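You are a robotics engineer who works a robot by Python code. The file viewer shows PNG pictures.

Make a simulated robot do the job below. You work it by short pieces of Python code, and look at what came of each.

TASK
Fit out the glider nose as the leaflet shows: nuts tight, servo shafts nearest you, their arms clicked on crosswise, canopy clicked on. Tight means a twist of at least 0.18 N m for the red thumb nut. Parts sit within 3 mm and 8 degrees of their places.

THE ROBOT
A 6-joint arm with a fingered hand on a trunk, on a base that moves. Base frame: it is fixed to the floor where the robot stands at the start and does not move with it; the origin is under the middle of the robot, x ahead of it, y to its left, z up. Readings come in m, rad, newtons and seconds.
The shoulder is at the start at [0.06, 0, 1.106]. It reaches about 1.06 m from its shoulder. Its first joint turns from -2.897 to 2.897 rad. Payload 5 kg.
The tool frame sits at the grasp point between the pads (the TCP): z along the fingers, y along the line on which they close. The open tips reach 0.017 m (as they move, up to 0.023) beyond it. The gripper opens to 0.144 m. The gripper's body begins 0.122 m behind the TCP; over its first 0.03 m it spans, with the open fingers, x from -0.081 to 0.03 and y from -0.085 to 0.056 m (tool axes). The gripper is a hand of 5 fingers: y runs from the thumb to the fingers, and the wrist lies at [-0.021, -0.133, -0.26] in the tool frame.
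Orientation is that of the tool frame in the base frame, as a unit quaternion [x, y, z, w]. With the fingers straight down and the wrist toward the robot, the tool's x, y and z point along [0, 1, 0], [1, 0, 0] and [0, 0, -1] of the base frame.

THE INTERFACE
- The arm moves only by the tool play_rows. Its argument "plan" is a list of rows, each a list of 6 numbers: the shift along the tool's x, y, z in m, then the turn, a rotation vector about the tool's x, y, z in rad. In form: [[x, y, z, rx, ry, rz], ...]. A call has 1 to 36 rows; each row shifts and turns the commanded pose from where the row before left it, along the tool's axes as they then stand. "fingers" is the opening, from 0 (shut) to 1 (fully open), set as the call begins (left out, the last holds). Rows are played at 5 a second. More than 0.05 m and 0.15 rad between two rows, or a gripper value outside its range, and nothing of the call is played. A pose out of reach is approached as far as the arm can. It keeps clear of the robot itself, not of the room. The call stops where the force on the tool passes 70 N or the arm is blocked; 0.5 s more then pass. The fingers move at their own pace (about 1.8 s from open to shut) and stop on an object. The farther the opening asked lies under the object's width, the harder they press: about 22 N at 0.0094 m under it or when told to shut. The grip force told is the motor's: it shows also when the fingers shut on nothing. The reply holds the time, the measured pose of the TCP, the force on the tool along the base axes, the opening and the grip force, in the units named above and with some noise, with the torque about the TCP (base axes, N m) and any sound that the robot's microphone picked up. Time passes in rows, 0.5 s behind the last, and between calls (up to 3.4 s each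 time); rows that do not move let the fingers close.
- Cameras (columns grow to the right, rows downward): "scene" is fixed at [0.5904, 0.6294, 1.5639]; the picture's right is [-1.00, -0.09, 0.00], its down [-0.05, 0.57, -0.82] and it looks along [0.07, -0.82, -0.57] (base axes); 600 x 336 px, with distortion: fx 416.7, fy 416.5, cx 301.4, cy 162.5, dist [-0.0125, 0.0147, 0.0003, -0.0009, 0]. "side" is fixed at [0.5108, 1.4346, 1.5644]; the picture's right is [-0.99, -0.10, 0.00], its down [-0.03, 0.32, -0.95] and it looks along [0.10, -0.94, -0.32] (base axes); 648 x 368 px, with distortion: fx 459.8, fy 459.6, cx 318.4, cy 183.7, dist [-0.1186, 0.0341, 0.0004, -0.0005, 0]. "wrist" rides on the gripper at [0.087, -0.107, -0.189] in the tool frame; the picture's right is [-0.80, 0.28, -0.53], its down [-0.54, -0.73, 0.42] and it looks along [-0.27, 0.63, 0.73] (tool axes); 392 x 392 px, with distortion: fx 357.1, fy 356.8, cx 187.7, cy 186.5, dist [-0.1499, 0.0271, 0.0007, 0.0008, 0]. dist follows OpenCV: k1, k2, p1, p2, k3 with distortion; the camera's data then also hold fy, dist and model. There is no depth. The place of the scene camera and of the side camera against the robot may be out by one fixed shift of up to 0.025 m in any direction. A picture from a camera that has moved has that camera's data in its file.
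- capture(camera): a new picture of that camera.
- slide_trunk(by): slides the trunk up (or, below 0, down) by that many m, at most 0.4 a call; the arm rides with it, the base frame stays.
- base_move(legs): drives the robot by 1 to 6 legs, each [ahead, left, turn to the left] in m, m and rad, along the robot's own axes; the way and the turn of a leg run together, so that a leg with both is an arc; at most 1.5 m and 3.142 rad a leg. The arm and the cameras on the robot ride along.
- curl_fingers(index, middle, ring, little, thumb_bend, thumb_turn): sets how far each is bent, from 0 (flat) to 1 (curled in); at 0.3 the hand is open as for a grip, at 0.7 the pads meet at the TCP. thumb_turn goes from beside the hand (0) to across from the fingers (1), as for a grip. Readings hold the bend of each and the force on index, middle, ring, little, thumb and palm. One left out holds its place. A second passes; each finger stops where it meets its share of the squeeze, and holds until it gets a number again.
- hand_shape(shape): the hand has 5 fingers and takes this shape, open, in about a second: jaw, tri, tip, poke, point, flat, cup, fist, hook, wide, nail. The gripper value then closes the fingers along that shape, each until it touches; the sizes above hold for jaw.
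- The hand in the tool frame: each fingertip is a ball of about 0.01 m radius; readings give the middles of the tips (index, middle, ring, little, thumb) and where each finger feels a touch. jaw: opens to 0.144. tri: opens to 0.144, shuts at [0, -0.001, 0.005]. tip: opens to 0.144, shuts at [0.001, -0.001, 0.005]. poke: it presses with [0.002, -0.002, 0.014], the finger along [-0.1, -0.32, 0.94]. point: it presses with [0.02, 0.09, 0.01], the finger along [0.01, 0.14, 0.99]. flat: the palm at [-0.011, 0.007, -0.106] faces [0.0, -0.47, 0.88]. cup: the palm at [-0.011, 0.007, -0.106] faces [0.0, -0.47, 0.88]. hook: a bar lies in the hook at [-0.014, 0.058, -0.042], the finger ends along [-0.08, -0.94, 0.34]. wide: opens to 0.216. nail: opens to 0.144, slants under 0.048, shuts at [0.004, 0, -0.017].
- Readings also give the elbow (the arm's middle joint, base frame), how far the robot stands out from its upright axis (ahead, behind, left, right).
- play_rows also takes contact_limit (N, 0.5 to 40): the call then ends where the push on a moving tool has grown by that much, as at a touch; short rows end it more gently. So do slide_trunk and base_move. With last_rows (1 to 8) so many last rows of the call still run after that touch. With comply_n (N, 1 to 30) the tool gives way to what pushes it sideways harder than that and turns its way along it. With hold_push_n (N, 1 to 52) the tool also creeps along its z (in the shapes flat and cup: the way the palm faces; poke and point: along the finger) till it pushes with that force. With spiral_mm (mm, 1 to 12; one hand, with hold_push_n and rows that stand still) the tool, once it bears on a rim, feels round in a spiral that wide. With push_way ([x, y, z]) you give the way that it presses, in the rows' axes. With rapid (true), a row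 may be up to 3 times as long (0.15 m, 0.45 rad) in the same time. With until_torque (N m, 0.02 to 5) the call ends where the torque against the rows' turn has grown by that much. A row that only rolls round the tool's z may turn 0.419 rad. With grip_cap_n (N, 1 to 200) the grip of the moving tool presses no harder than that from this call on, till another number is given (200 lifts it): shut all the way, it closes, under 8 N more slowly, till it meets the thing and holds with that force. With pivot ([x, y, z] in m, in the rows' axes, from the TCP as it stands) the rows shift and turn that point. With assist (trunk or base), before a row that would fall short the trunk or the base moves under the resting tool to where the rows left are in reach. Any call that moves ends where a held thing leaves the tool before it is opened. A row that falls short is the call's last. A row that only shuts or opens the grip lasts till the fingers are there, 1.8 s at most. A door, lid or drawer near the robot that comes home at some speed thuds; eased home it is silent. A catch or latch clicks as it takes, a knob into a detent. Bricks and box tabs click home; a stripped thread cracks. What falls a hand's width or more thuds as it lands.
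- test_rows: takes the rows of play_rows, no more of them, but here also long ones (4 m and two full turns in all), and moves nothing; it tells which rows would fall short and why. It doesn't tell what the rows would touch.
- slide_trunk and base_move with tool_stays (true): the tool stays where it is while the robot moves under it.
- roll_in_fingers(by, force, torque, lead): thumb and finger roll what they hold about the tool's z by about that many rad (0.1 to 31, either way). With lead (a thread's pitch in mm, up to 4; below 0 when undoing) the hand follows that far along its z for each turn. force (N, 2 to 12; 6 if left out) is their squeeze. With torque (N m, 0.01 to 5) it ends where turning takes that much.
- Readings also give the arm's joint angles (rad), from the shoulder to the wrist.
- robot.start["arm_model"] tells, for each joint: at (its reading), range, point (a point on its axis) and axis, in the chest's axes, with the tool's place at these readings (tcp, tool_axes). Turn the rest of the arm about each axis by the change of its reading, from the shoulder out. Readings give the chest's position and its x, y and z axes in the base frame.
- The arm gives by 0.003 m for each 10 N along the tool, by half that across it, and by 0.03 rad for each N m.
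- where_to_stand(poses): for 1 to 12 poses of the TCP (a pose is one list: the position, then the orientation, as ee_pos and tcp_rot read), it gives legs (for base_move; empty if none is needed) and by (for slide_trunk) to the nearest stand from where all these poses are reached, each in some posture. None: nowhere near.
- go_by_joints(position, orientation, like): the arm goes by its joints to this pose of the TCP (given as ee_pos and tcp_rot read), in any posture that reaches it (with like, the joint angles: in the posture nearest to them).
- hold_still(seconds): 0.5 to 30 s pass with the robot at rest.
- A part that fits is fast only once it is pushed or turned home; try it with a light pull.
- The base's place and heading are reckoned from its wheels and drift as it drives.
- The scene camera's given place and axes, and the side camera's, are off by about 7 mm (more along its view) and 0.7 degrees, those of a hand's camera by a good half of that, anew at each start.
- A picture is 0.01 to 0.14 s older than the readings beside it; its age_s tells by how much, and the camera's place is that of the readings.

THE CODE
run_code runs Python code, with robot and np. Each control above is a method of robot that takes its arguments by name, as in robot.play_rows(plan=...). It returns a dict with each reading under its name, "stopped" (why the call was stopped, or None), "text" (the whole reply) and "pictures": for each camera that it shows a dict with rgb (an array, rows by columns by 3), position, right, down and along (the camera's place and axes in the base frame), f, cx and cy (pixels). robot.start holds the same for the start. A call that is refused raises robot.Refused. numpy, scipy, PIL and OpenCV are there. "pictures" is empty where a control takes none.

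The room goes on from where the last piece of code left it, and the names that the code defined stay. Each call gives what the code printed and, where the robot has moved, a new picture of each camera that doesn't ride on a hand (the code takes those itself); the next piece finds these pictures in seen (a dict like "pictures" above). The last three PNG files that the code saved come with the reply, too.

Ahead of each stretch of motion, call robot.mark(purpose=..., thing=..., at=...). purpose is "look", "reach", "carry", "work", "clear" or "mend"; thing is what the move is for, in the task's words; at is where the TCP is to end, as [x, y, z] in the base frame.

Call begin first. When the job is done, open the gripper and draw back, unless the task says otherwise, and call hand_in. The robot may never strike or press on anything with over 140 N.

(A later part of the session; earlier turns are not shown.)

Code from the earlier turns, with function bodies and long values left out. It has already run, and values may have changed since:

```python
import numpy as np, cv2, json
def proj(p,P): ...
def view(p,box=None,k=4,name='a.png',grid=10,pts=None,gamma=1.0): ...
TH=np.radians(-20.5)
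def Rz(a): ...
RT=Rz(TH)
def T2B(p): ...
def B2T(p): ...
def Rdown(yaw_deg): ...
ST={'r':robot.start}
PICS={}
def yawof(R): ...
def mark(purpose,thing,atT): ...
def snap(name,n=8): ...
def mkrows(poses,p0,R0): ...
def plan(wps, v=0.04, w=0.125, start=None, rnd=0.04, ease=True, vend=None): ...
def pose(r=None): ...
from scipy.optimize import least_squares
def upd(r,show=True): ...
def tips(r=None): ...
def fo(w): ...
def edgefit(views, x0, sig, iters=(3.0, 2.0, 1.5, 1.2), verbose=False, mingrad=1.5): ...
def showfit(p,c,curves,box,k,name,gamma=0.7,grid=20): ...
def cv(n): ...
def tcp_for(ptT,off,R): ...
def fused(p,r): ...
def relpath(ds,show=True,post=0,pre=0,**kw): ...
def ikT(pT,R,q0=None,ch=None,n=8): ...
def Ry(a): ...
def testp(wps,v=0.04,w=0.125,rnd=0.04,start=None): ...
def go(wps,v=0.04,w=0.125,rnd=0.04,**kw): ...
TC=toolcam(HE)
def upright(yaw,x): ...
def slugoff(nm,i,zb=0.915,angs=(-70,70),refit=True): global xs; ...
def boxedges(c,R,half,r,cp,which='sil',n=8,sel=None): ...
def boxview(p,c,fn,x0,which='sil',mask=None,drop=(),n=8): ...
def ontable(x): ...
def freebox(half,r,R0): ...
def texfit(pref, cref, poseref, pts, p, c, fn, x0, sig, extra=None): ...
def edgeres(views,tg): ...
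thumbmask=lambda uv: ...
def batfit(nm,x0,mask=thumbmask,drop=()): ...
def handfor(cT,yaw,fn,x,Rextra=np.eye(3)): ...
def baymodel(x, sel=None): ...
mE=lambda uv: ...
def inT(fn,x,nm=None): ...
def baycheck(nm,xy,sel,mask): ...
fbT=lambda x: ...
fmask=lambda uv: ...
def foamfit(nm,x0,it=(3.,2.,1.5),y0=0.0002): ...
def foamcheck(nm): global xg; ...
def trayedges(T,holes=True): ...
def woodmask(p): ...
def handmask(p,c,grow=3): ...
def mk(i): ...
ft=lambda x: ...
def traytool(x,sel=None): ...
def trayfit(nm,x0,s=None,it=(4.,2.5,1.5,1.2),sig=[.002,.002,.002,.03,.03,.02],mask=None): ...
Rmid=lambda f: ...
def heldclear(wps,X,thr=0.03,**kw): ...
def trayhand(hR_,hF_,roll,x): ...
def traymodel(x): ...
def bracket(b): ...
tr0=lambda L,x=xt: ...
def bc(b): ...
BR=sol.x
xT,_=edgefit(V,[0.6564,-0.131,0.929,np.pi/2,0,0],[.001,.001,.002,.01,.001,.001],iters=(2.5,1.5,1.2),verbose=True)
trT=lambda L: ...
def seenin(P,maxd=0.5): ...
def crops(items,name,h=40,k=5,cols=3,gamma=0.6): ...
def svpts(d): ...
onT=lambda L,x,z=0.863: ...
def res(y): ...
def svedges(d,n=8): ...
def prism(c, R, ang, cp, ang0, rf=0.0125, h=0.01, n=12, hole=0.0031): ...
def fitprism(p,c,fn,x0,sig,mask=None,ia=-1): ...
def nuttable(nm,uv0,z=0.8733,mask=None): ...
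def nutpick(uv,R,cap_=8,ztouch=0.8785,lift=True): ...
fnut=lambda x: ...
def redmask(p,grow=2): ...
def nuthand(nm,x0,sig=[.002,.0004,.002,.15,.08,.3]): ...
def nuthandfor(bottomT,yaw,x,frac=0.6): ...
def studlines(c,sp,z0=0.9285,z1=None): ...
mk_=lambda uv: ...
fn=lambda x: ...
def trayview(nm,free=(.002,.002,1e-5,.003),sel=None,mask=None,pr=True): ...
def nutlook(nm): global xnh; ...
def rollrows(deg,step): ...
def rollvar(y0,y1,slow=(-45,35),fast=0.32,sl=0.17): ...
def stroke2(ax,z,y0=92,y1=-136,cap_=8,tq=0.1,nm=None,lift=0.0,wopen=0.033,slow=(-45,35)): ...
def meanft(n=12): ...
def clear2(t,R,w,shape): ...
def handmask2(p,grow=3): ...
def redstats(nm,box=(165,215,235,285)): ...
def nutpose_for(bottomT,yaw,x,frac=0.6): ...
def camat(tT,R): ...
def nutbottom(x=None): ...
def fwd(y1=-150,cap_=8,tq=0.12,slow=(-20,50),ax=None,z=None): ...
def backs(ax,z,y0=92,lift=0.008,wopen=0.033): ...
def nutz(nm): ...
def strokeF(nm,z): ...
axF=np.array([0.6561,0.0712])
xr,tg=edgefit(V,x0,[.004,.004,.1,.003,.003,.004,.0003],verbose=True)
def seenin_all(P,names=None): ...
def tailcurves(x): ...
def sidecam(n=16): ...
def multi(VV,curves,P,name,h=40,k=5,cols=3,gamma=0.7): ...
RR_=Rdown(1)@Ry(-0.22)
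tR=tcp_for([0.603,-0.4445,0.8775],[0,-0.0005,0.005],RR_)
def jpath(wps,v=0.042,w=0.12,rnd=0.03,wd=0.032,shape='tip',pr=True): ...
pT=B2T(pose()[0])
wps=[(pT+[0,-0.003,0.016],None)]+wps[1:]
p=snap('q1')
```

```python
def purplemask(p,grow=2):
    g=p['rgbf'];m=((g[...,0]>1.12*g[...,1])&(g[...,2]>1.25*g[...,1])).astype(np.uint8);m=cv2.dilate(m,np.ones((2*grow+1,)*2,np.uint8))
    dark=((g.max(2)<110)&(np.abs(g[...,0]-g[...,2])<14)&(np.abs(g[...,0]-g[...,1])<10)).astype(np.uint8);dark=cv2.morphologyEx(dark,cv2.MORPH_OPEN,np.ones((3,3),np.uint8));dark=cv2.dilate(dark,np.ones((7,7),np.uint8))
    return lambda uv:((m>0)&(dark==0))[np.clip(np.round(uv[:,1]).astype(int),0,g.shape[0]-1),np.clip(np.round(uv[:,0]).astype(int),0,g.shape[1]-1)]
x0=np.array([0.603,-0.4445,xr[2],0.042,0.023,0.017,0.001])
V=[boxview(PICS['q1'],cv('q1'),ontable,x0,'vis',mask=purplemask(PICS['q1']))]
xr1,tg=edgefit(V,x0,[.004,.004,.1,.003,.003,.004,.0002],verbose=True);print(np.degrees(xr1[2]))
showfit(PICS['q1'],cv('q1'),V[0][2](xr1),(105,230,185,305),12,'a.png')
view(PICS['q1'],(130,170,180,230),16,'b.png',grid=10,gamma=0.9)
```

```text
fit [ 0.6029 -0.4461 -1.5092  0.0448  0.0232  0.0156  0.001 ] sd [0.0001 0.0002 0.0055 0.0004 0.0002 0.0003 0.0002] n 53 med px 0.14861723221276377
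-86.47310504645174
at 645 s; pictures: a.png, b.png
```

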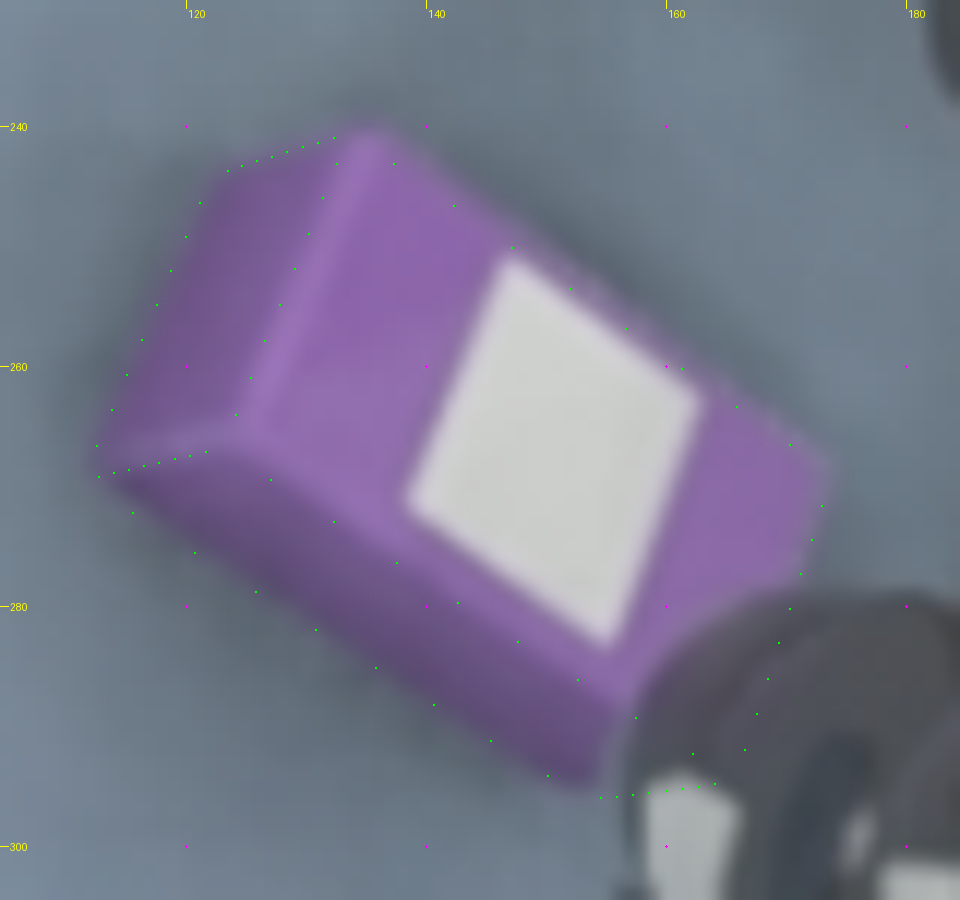

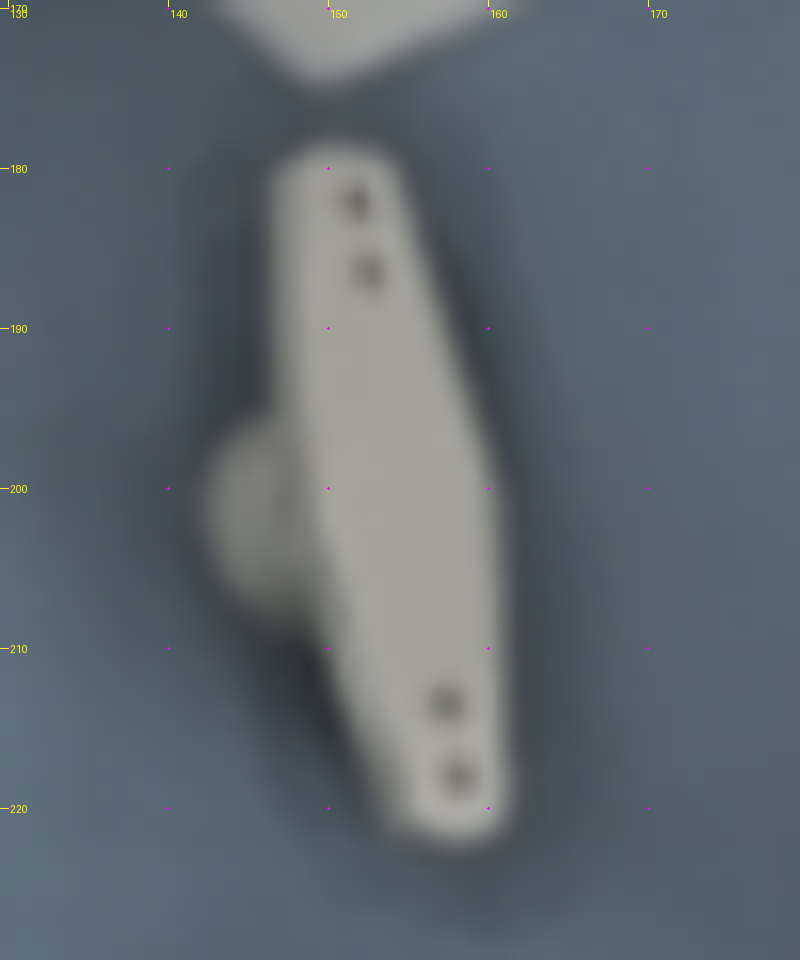

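```python
c=cv('q1');f12=lambda X,Y:(105+X/12-.5,230+Y/12-.5)
lab=np.array([f12(508,253),f12(705,398),f12(611,654),f12(403,503)])
cor=np.array([f12(372,120),f12(840,463),f12(238,432),f12(220,172),f12(84,467),f12(578,803)])
def rmodel(x):
    u,v,a,L,W,H,ll,lw=x
    P=np.array([[-ll,lw,H],[ll,lw,H],[ll,-lw,H],[-ll,-lw,H],[-L/2,W/2,H],[L/2,W/2,H],[-L/2,-W/2,H],[-L/2,W/2,0],[-L/2,-W/2,0],[L/2,-W/2,0]])
    return onT(P,[u,v,a])
s=least_squares(lambda x:((proj(c,rmodel(x))-np.vstack([lab,cor]))*np.array([3]*4+[1]*6)[:,None]).ravel(),[0.603,-0.4445,-1.53,0.042,0.023,0.017,0.008,0.009],x_scale=[.001,.001,.01]+[.001]*5)
xr2=s.x;print(xr2,np.degrees(xr2[2]),s.fun.round(1))
showfit(PICS['q1'],c,[rmodel(xr2)],(105,230,185,305),12,'a.png')
```

```text
[ 0.6033 -0.4457 -1.5372  0.0434  0.0229  0.0168  0.0091  0.0093] -88.07472019440416 [-0.4 -0.4 -0.2  0.4  0.3 -0.4  0.1  0.8  0.3 -0.3  0.2  0.5  0.2 -0.2
  0.2 -0.7  0.1 -0.1 -0.5 -0.5]
at 645 s; pictures: a.png
```

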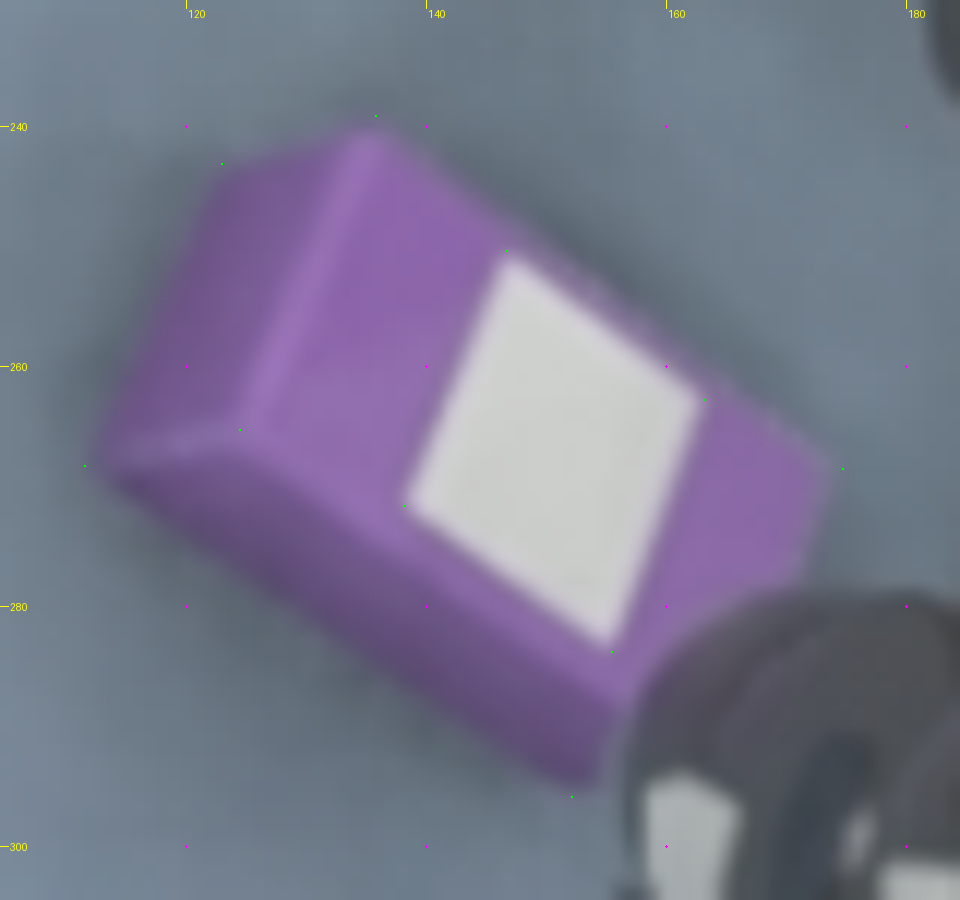

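```python
RR_=Rdown(1.9)@Ry(-0.22);tR=tcp_for([0.6033,-0.4452,0.8765],[0,-0.0005,0.005],RR_);print(tR)
p0,R0=pose();pT=B2T(p0)
ps=[(T2B(np.r_[pT[:2]+(tR[:2]-pT[:2])*min(1,(i+1)/3),z]),RR_) for i,z in enumerate(list(np.linspace(pT[2],tR[2]+0.005,8)[1:])+[tR[2]+0.003,tR[2]+0.001,tR[2]-0.001,tR[2]-0.003])]
r=upd(robot.play_rows(plan=mkrows(ps,p0,R0),contact_limit=3));tips();p=snap('q2')
showfit(p,cv('q2'),[rmodel(xr2)],(130,200,240,310),9,'a.png')
```

```text
[ 0.6038 -0.4441  0.8814]
t648.2 T [ 0.6047 -0.4427  0.8787] yaw 1.8 z [ 0.008 -0.216] F [0.7 0.1 0.1] Tq [ 0.   -0.04 -0.02] w 0.0308 gf 0.1 ff [0.0, 0.1, 0.0, 0.0, 0.1, 0.0] STOP:stopped in row 11: the force on the tool changed by as much as was asked; the commanded pose now lies on the row's line, as far along as the tool got
    ["stopped in row 11: the force on the tool changed by as much as was asked; the commanded pose now lies on the row's line, as far along as the tool got"]
tips [-0.0008, 0.0261, 0.0065] [0.0006, -0.0269, 0.0036] mid [-0.0113, -0.0059, -0.0669]
at 648 s; pictures: scene, side, a.png
```

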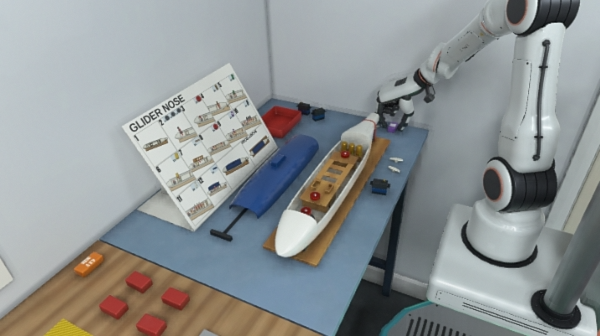

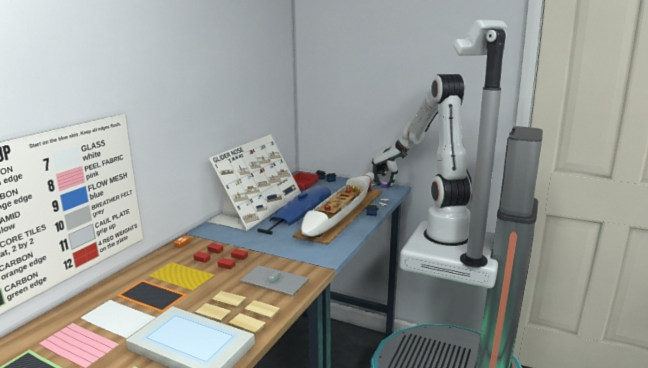

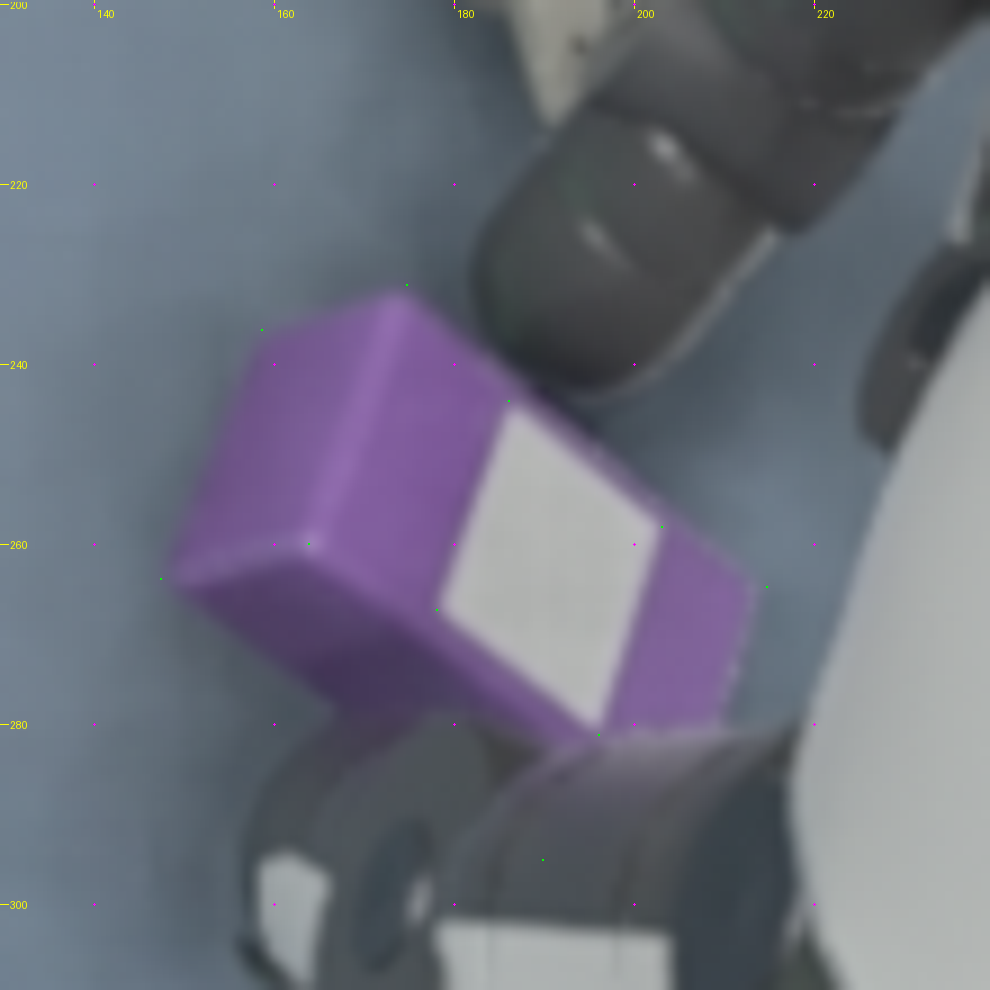

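```python
r=relpath([[-0.0008,-0.0016,0.0008]],post=4,fingers=0.0,grip_cap_n=9);tips();snap('q3')
mark('carry','receiver',[0.6557,0.0264,0.947])
r=relpath([[0,0,0.004],[0,0,0.008],[-0.001,0,0.012],[-0.001,0,0.012]]);tips();p=snap('q4')
crops([(n,B2T(fused(PICS[n],PICS[n]['r'])[0])-[0,0,0.008]) for n in ('q3','q4')],'a.png',h=45,k=6,cols=2,gamma=0.7)
```

```text
t649.6 T [ 0.6031 -0.4435  0.8781] yaw 1.8 z [ 0.008 -0.215] F [-0.5 -0.3  1.4] Tq [-0.04 -0.01  0.  ] w 0.0203 gf 4.2 ff [4.7, 0.1, 0.0, 0.1, 4.8, 0.0] 
    ['mean force: [-0.25, 0.21, 1.73]', 'touch: [[0.0016, 0.014, 0.0071], -, -, -, [0.0014, -0.0138, 0.0071]]']
tips [0.0007, 0.02, 0.0058] [-0.0003, -0.0203, 0.0041] mid [-0.0113, -0.0052, -0.0745]
t650.9 T [ 0.6008 -0.4453  0.9135] yaw 1.8 z [ 0.009 -0.216] F [ 0.4 -0.4 -1.7] Tq [-0.02 -0.06  0.03] w 0.0201 gf 3.9 ff [3.5, 0.0, 0.0, 0.0, 3.7, 0.0] 
    ['touch: [[-0.0002, 0.0127, 0.0063], -, -, -, [0.0, -0.011, 0.0039]]']
tips [0.0, 0.0209, 0.005] [-0.0003, -0.0203, 0.0041] mid [-0.0119, -0.0032, -0.0787]
at 651 s; pictures: scene, side, a.png
```

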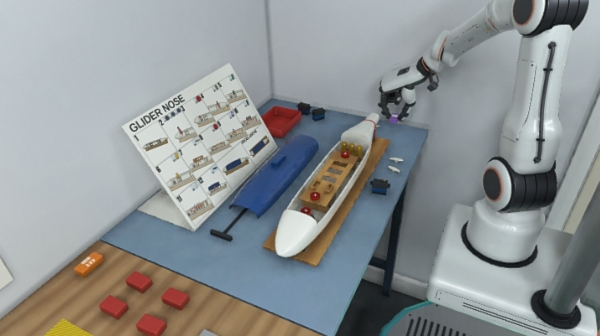

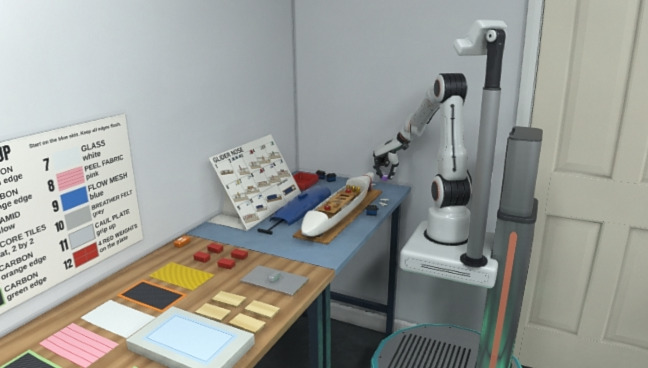

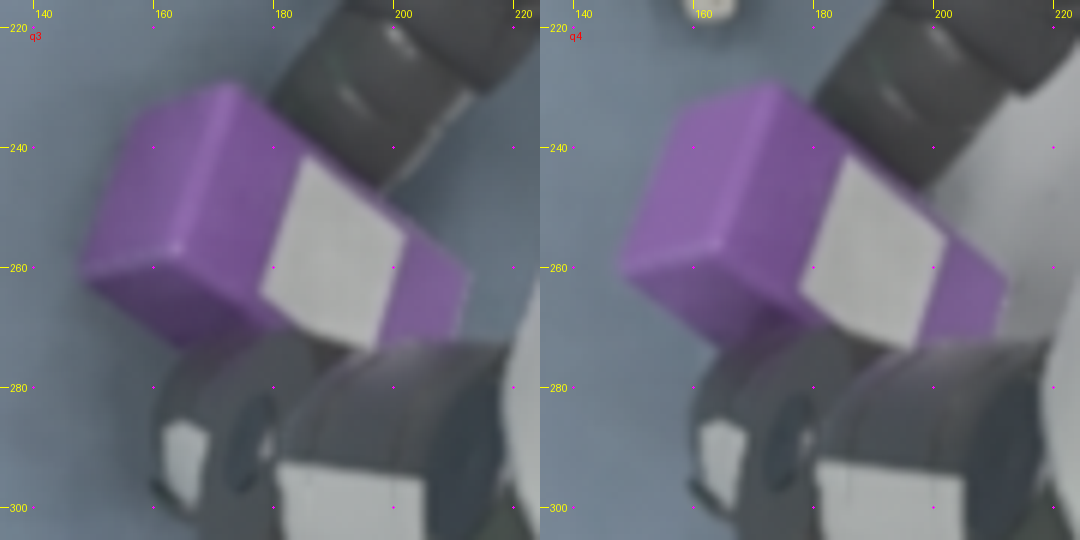

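```python
RD=np.array([0.0434,0.0229,0.0168,0.0091,0.0093])
def recedges(c,R):
    L,W,H,ll,lw=RD;ln=lambda A,B,n=8:np.linspace(A,B,n+2)[1:-1];h=H/2
    E=[ln([-ll,-lw,h],[-ll,lw,h],10),ln([ll,-lw*.6,h],[ll,lw,h],8),ln([-ll,lw,h],[ll,lw,h],10),ln([-ll,-lw,h],[-ll*.2,-lw,h],3)]
    return [c+e@R.T for e in E]
p3,R3_=fused(PICS['q3'],PICS['q3']['r'])
RR0=R3_.T@Rz(TH+xr2[2]);c0=(T2B([xr2[0],xr2[1],0.863+RD[2]/2])-p3)@R3_
frec=freebox(RD[:3]/2,0.0015,RR0)
def recfit(nm,x0,sig=(.001,.0005,.001,.02,.05,.02),pr=True):
    p=PICS[nm];keys=[k for k in boxedges(*frec(x0),TC['position'],'sil')[1]]
    pm=purplemask(p,2)
    V=[(p,TC,lambda x:recedges(*frec(x)[:2]),None),(p,TC,lambda x:boxedges(*frec(x),TC['position'],'sil',8,sel=[k for k in keys if k!=(0,1,1)])[0],pm)]
    x,tg=edgefit(V,x0,sig,iters=(2.,1.5,1.2,1.),verbose=pr);return x,V
xq3,V=recfit('q3',np.r_[c0,0,0,0],(.001,.001,.0002,.003,.003,.03));print(np.r_[c0,0,0,0])
xq4,V=recfit('q4',xq3)
showfit(PICS['q4'],TC,V[0][2](xq4)+V[1][2](xq4),(140,220,220,290),12,'a.png')
cB=np.r_[B2T(trT([BR[0],0,0]))[:2],0.9284+RD[2]/2];angB=xT[3]-np.pi/2
tP,RP=handfor(cB+[0,0,0.013],angB,frec,xq4);print(tP,yawof(RP),B2T(RP[:,2]))
pT=B2T(pose()[0])
wps=[([0.602,-0.44,0.955],None),([0.63,-0.39,0.992],Rdown(15)@Ry(-0.22)),([0.655,-0.22,1.0],Rdown(55)@Ry(-0.22)),([0.656,-0.03,0.985],RP),(tP,RP)]
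jpath(wps,v=0.036,w=0.11,wd=0.021)
```

```text
fit [ 0.0003  0.0001  0.007  -0.      0.0009  0.0127] sd [0.0001 0.0002 0.0002 0.0029 0.0029 0.0109] n 49 med px 0.10513096018921878
[-0.0007  0.0002  0.007   0.      0.      0.    ]
fit [ 0.0008 -0.0003  0.0063  0.0083  0.029   0.0033] sd [0.0002 0.0003 0.0005 0.0107 0.0095 0.0106] n 47 med px 0.07893954828457184
[0.6549 0.0267 0.9561] 89.95231790707894 [ 0.2437 -0.0072 -0.9698]
[ 0.6014 -0.4428  0.9335] 2 [ 0.99  0.06  2.07  0.61  0.73 -1.85] 0.06 [(14, 'wallR', 'wrist'), (27, 'tail', 'idx2')]
[ 0.6083 -0.4289  0.9616] 5 [ 0.97  0.02  2.04  0.53  0.82 -1.83] 0.08 [(21, 'wallR', 'wrist'), (24, 'tail', 'idx1')]
[ 0.621  -0.4058  0.9801] 11 [ 0.93 -0.    2.02  0.49  0.91 -1.88] 0.09 [(24, 'tail', 'idx1'), (30, 'wallR', 'wrist')]
[ 0.6308 -0.3802  0.9914] 17 [ 0.9  -0.02  2.01  0.47  0.99 -1.95] 0.08 [(32, 'hoodR2', 'idx1'), (35, 'tail', 'idx1')]
[ 0.6354 -0.353   0.9937] 24 [ 0.87 -0.04  2.02  0.46  1.05 -2.04] 0.09 [(26, 'hoodR2', 'idx1'), (38, 'tail', 'idx1')]
[ 0.6394 -0.3262  0.995 ] 30 [ 0.84 -0.05  2.03  0.45  1.11 -2.12] 0.08 [(27, 'hoodR2', 'idx1'), (39, 'hoodR1', 'idx1')]
[ 0.6434 -0.2988  0.9963] 36 [ 0.8  -0.06  2.04  0.43  1.17 -2.2 ] 0.08 [(24, 'hoodR1', 'idx1'), (28, 'hoodR2', 'idx1')]
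[ 0.6474 -0.2715  0.9976] 43 [ 0.76 -0.07  2.04  0.41  1.23 -2.28] 0.07 [(25, 'hoodR1', 'idx1'), (31, 'hoodR2', 'th1')]
[ 0.6514 -0.2447  0.9988] 49 [ 0.72 -0.07  2.04  0.39  1.28 -2.34] 0.07 [(26, 'hoodR1', 'idx1'), (36, 'hoodR2', 'th1')]
[ 0.6544 -0.2154  0.9991] 56 [ 0.67 -0.08  2.05  0.37  1.33 -2.4 ] 0.06 [(27, 'hoodR1', 'th1'), (45, 'slug1', 'idx1')]
[ 0.6552 -0.1816  0.997 ] 62 [ 0.6  -0.09  2.07  0.36  1.36 -2.46] 0.06 [(27, 'hoodR1', 'th1'), (43, 'slug1', 'idx1')]
[ 0.6554 -0.1473  0.9943] 68 [ 0.54 -0.1   2.08  0.35  1.38 -2.51] 0.07 [(39, 'studR', 'idx1'), (41, 'nutR', 'idx1')]
[ 0.6556 -0.1123  0.9915] 75 [ 0.46 -0.1   2.1   0.34  1.4  -2.55] 0.07 [(37, 'studR', 'th1'), (39, 'nutR', 'th1')]
[ 0.6558 -0.0773  0.9887] 81 [ 0.38 -0.1   2.1   0.33  1.41 -2.59] 0.08 [(41, 'nutR', 'th1'), (44, 'studR', 'th1')]
[ 0.6559 -0.0425  0.9851] 87 [ 0.3  -0.09  2.1   0.33  1.42 -2.62] 0.08 [(46, 'brk2', 'idx1'), (47, 'brk1', 'idx1')]
[ 0.6556 -0.0094  0.9744] 90 [ 0.22 -0.09  2.13  0.36  1.36 -2.59] 0.08 [(25, 'brk1', 'idx1'), (25, 'brk2', 'idx1')]
[0.6551 0.0151 0.962 ] 90 [ 0.16 -0.09  2.16  0.41  1.29 -2.55] 0.07 [(14, 'brk1', 'idx1'), (14, 'brk2', 'idx1')]
[0.6549 0.0267 0.9561] 90 [ 0.13 -0.09  2.17  0.43  1.25 -2.53] 0.04 [(6, 'nutF', 'idx1'), (10, 'brk1', 'idx1')]
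max dq 0.09 min q2 -0.10 [(6, 'nutF', 'idx1'), (10, 'brk1', 'idx1'), (10, 'brk2', 'idx1'), (14, 'studF', 'idx1'), (14, 'wallR', 'wrist')] (True, 'every row is in reach\n')
at 651 s; pictures: scene, side, a.png
```

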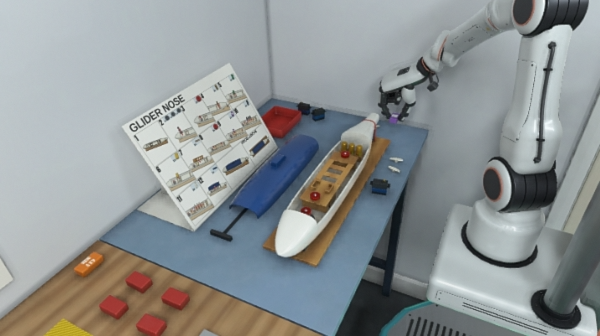

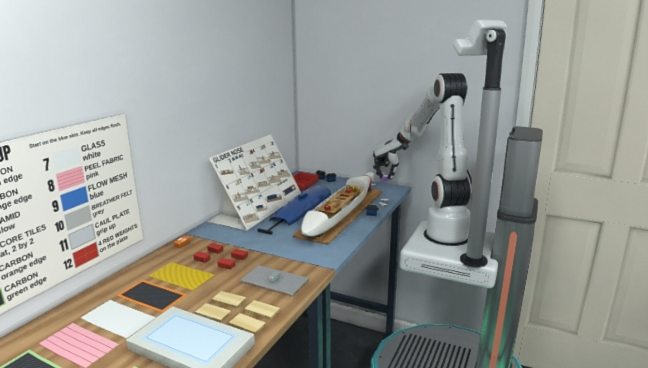

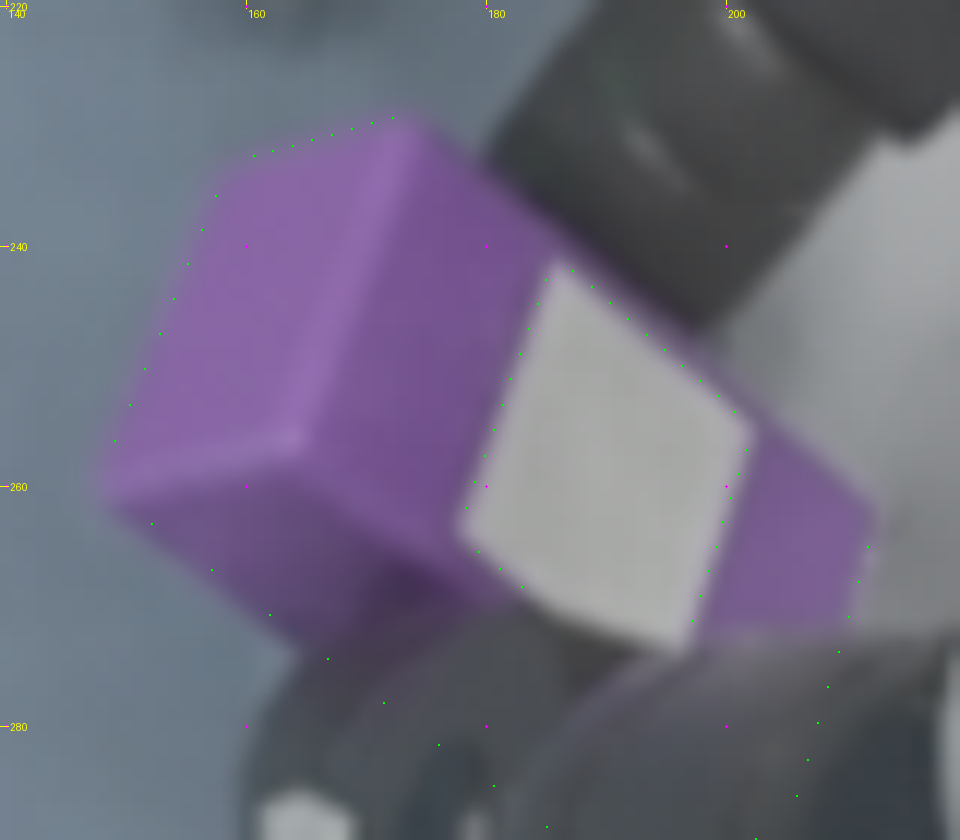

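```python
r=go(wps,v=0.036,w=0.11,rnd=0.03);tips();p=snap('q5')
xq5,V=recfit('q5',xq4);print(inT(frec,xq5))
xv,mm=trayview('q5');print(xv-xT[:4])
c=cv('q5');br=[(np.array(L)@Rz(xv[3]).T+xv[:3])@RT.T for L in bracket(BR)]
showfit(p,c,mm(xv)+br,(100,180,260,340),6,'a.png')
```

```text
t655.1 T [0.6531 0.0269 0.9571] yaw 89.8 z [ 0.246 -0.008] F [ 0.4 -0.  -0.7] Tq [-0.01  0.02  0.02] w 0.0203 gf 4.6 ff [4.6, 0.1, 0.1, 0.0, 4.6, 0.0] 
    ['touch: [[0.0009, 0.0129, 0.0053], -, -, -, [0.0013, -0.0113, 0.0041]]']
tips [0.0002, 0.021, 0.0062] [0.0008, -0.0199, 0.0045] mid [-0.0121, -0.0038, -0.0833]
fit [ 0.0016 -0.0007  0.0055 -0.0023  0.0473 -0.0262] sd [0.0002 0.0003 0.0005 0.0108 0.0088 0.0103] n 48 med px 0.17505625432543376
(array([0.6529, 0.0262, 0.9514]), array([-0.0098,  0.0158, -0.0283]))
fit [ 0.657  -0.1296  0.9284  1.5735] sd [0.0002 0.0001 0.     0.0015] n 31 med px 0.19192666582100418
[ 0.0006  0.0011  0.     -0.0016]
at 655 s; pictures: scene, side, a.png
```

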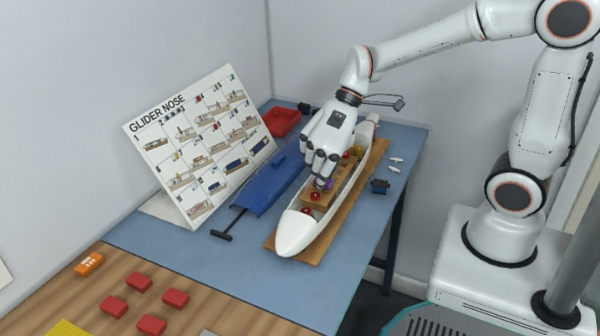

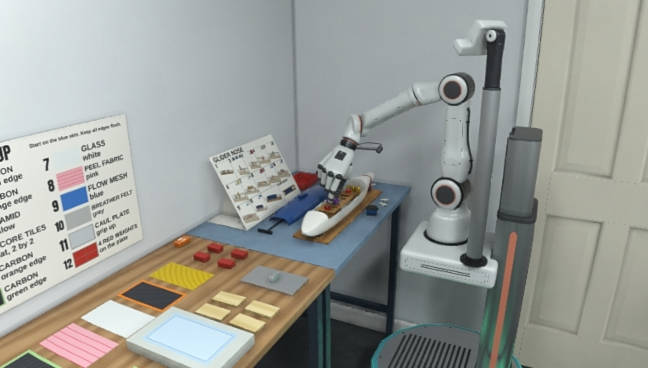

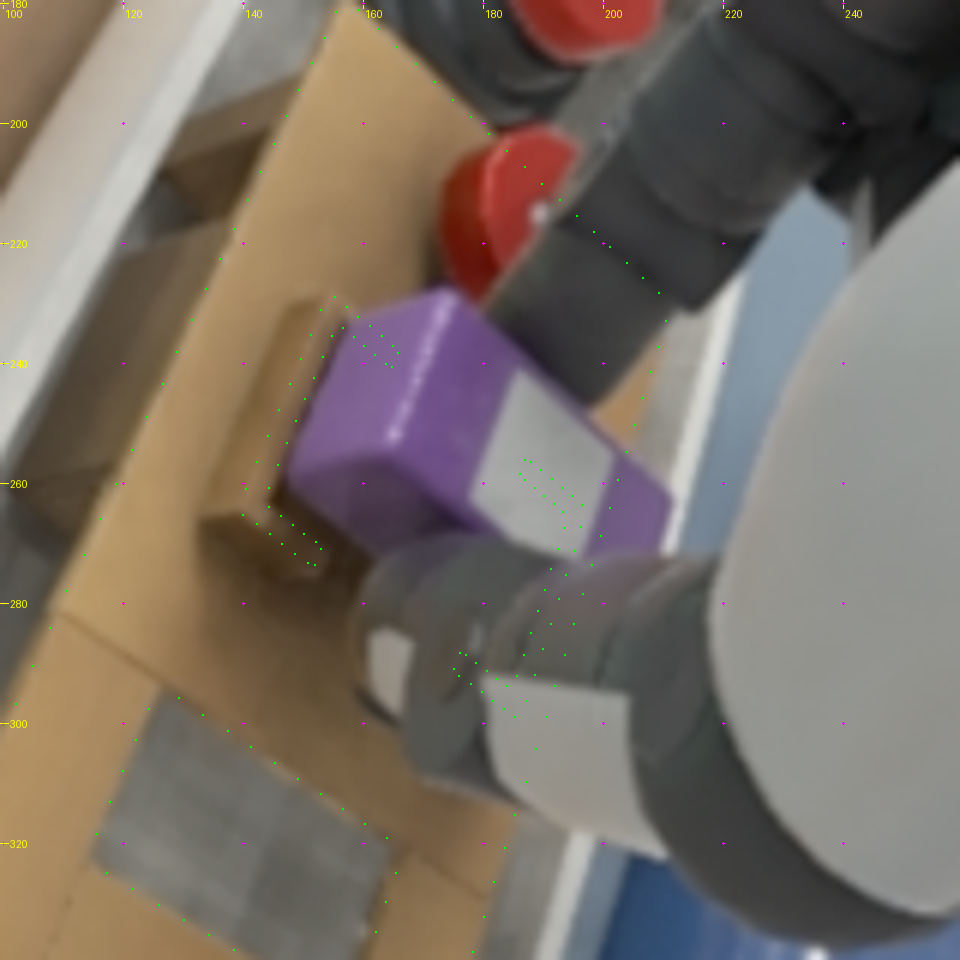

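```python
HANDPOLY={}
def polymask(polys,inside=False):
    m=np.zeros((392,392),np.uint8)
    for P in polys: cv2.fillPoly(m,[np.round(np.array(P)).astype(np.int32)],1)
    return lambda uv:(m[np.clip(np.round(uv[:,1]).astype(int),0,391),np.clip(np.round(uv[:,0]).astype(int),0,391)]>0)==inside
HANDTIP=[(176,228),(190,200),(215,168),(240,140),(280,100),(300,85),(391,100),(391,290),(330,300),(265,350),(225,342),(195,322),(165,312),(155,290),(158,266),(176,258)]
mk=polymask([HANDTIP,[(144,256),(156,229),(176,224),(215,258),(212,275),(160,275)],[(170,198),(200,198),(200,232),(170,232)]])
xv,mm=trayview('q5',mask=mk);print(xv-xT[:4])
br=[(np.array(L)@Rz(xv[3]).T+xv[:3])@RT.T for L in bracket(BR)]
pp,RR=fused(p,p['r']);rc=[pp+L@RR.T for L in V[0][2](xq5)+V[1][2](xq5)]
showfit(p,c,mm(xv)+br+rc,(125,215,220,290),11,'a.png')
view(p,(125,215,220,290),11,'b.png',grid=10,gamma=0.7)
```

```text
fit [ 0.6569 -0.1294  0.9284  1.573 ] sd [0.0001 0.0001 0.     0.0011] n 90 med px 0.24328003452910868
[ 0.0005  0.0013  0.     -0.0022]
at 655 s; pictures: a.png, b.png
```

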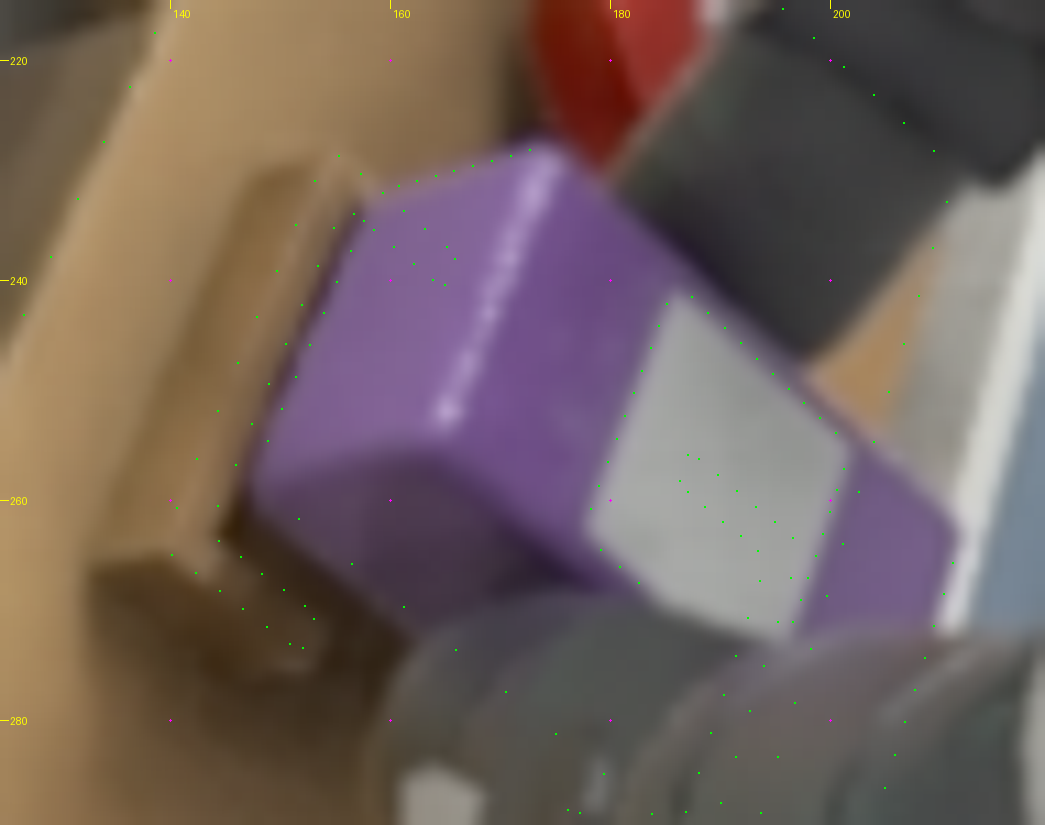

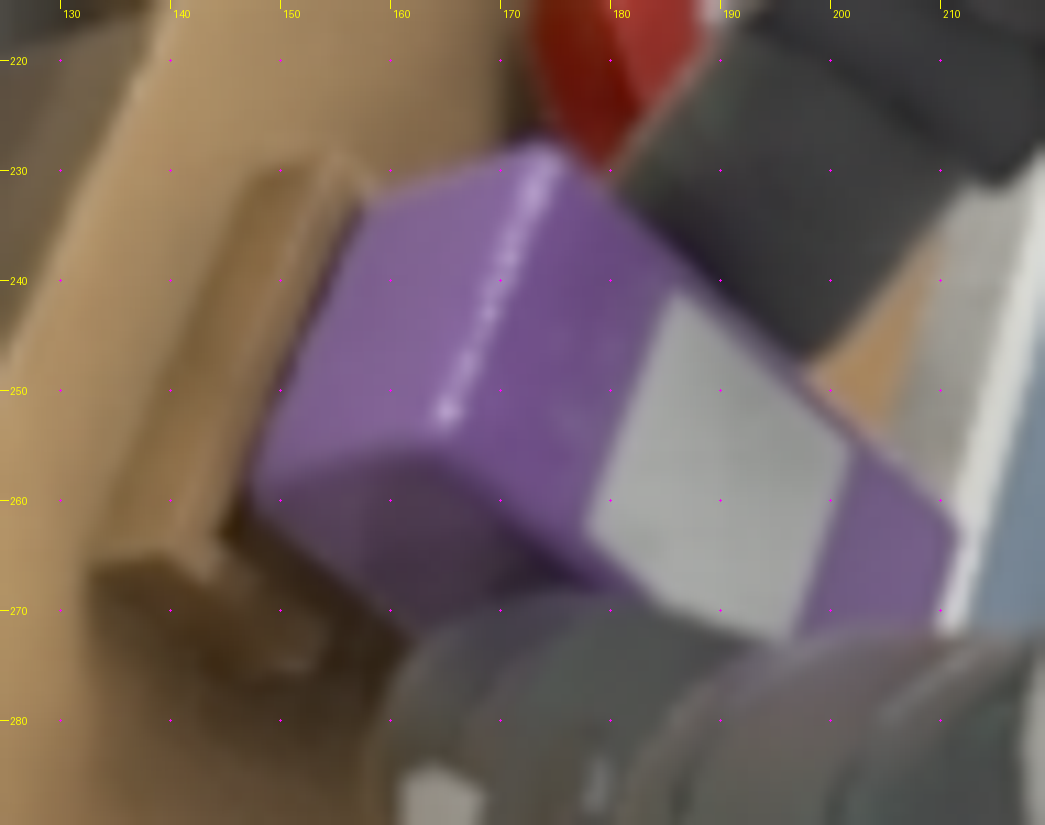

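```python
x0=xq5.copy();x0[:3]=[0.001,0.0,0.0066]
xq5,V=recfit('q5',x0,sig=(.001,.00015,.001,.015,.03,.02));print(inT(frec,xq5))
cB=np.array([0.6564,0.0270,0.9284+RD[2]/2])
xs_=xq5.copy();xs_[3]*=0.5;xs_[5]*=0.85
tP,RP=handfor(cB+[0,0,0.0105],angB,frec,xs_);print(tP,yawof(RP))
r=go([(tP,RP)],v=0.002,w=0.015);p=snap('q6')
xq6,V=recfit('q6',xq5,sig=(.001,.00015,.001,.015,.03,.02));print(inT(frec,xq6))
xv,mm=trayview('q6',mask=mk);print(xv-xT[:4]);c=cv('q6')
br=[(np.array(L)@Rz(xv[3]).T+xv[:3])@RT.T for L in bracket(BR)]
pp,RR=fused(p,p['r']);rc=[pp+L@RR.T for L in V[0][2](xq6)+V[1][2](xq6)]
showfit(p,c,mm(xv)+br+rc,(125,215,220,290),11,'a.png')
```

```text
fit [ 0.0012 -0.0001  0.0064 -0.0017  0.0454 -0.0376] sd [0.0001 0.0001 0.0003 0.0092 0.0088 0.0105] n 48 med px 0.18681212273935827
(array([0.6535, 0.0267, 0.9507]), array([-0.0091,  0.0139, -0.0398]))
[0.6559 0.0271 0.9538] 91.98356651688076
t656.9 T [0.657  0.0274 0.9543] yaw 92.2 z [0.257 0.011] F [-0.5 -0.2  0.8] Tq [-0.01  0.01  0.  ] w 0.0204 gf 3.8 ff [3.5, 0.0, 0.0, 0.0, 3.4, 0.0] 
    ['touch: [[0.0004, 0.0125, 0.0058], -, -, -, [0.0007, -0.0108, 0.0027]]']
fit [ 0.0013 -0.0002  0.0062  0.0052  0.0756 -0.0519] sd [0.0001 0.0001 0.0003 0.0094 0.0087 0.0111] n 46 med px 0.17238490072797952
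(array([0.6573, 0.0273, 0.948 ]), array([ 0.0054,  0.0324, -0.0121]))
fit [ 0.6559 -0.1295  0.9284  1.5719] sd [0.0001 0.0001 0.     0.0011] n 93 med px 0.18250062409334436
[-0.0005  0.0012  0.     -0.0033]
at 657 s; pictures: scene, side, a.png
```

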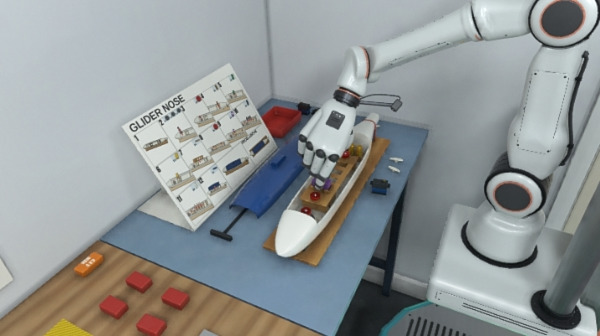

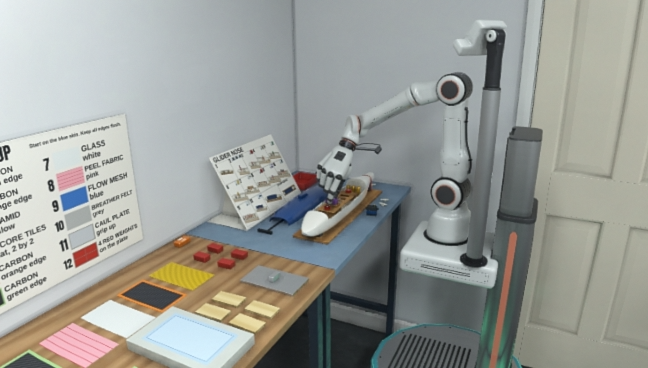

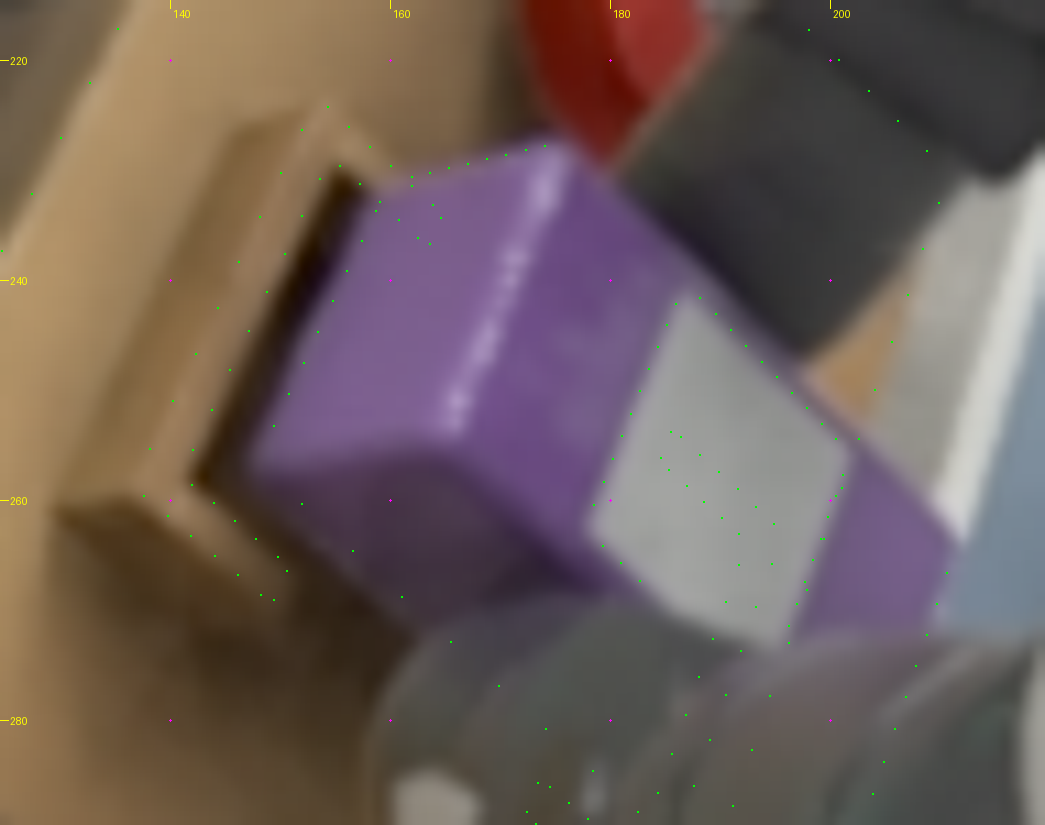

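```python
r=relpath([[-0.0013,0.0002,-0.0008],[0,0,-0.0012]]+[[0,0,-0.0015]]*4,contact_limit=2.2);tips();p=snap('q7')
xq7,V=recfit('q7',xq6,sig=(.001,.00015,.001,.015,.04,.02));print(inT(frec,xq7))
xv,mm=trayview('q7',mask=mk);print(xv-xT[:4]);c=cv('q7')
br=[(np.array(L)@Rz(xv[3]).T+xv[:3])@RT.T for L in bracket(BR)]
pp,RR=fused(p,p['r']);rc=[pp+L@RR.T for L in V[0][2](xq7)+V[1][2](xq7)]
showfit(p,c,mm(xv)+br+rc,(125,215,220,290),11,'a.png')
```

```text
t658.3 T [0.6564 0.0271 0.9522] yaw 92.2 z [0.256 0.009] F [-0.3  0.4 -0.2] Tq [-0.02 -0.01  0.  ] w 0.0199 gf 4.1 ff [2.7, 0.0, 0.0, 0.0, 2.6, 0.1] STOP:stopped in row 4: the force on the tool changed by as much as was asked; the commanded pose now lies on the row's line, as far along as the tool got
    ['touch: [[0.002, 0.0116, 0.0057], -, -, -, [0.0009, -0.0117, 0.0035]]', "stopped in row 4: the force on the tool changed by as much as was asked; the commanded pose now lies on the row's line, as far along as the tool got"]
tips [0.0014, 0.019, 0.0053] [-0.0003, -0.0199, 0.004] mid [-0.0122, -0.0053, -0.0785]
fit [ 0.0006 -0.0003  0.0064  0.0161 -0.047  -0.0095] sd [0.0002 0.0001 0.0003 0.0111 0.013  0.0116] n 46 med px 0.2789136356549672
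(array([0.6575, 0.0269, 0.9458]), array([ 0.0166, -0.0891,  0.031 ]))
fit [ 0.6565 -0.1302  0.9284  1.5726] sd [0.0001 0.0001 0.     0.001 ] n 95 med px 0.20574180561674466
[ 0.0001  0.0006  0.     -0.0026]
at 658 s; pictures: scene, side, a.png
```

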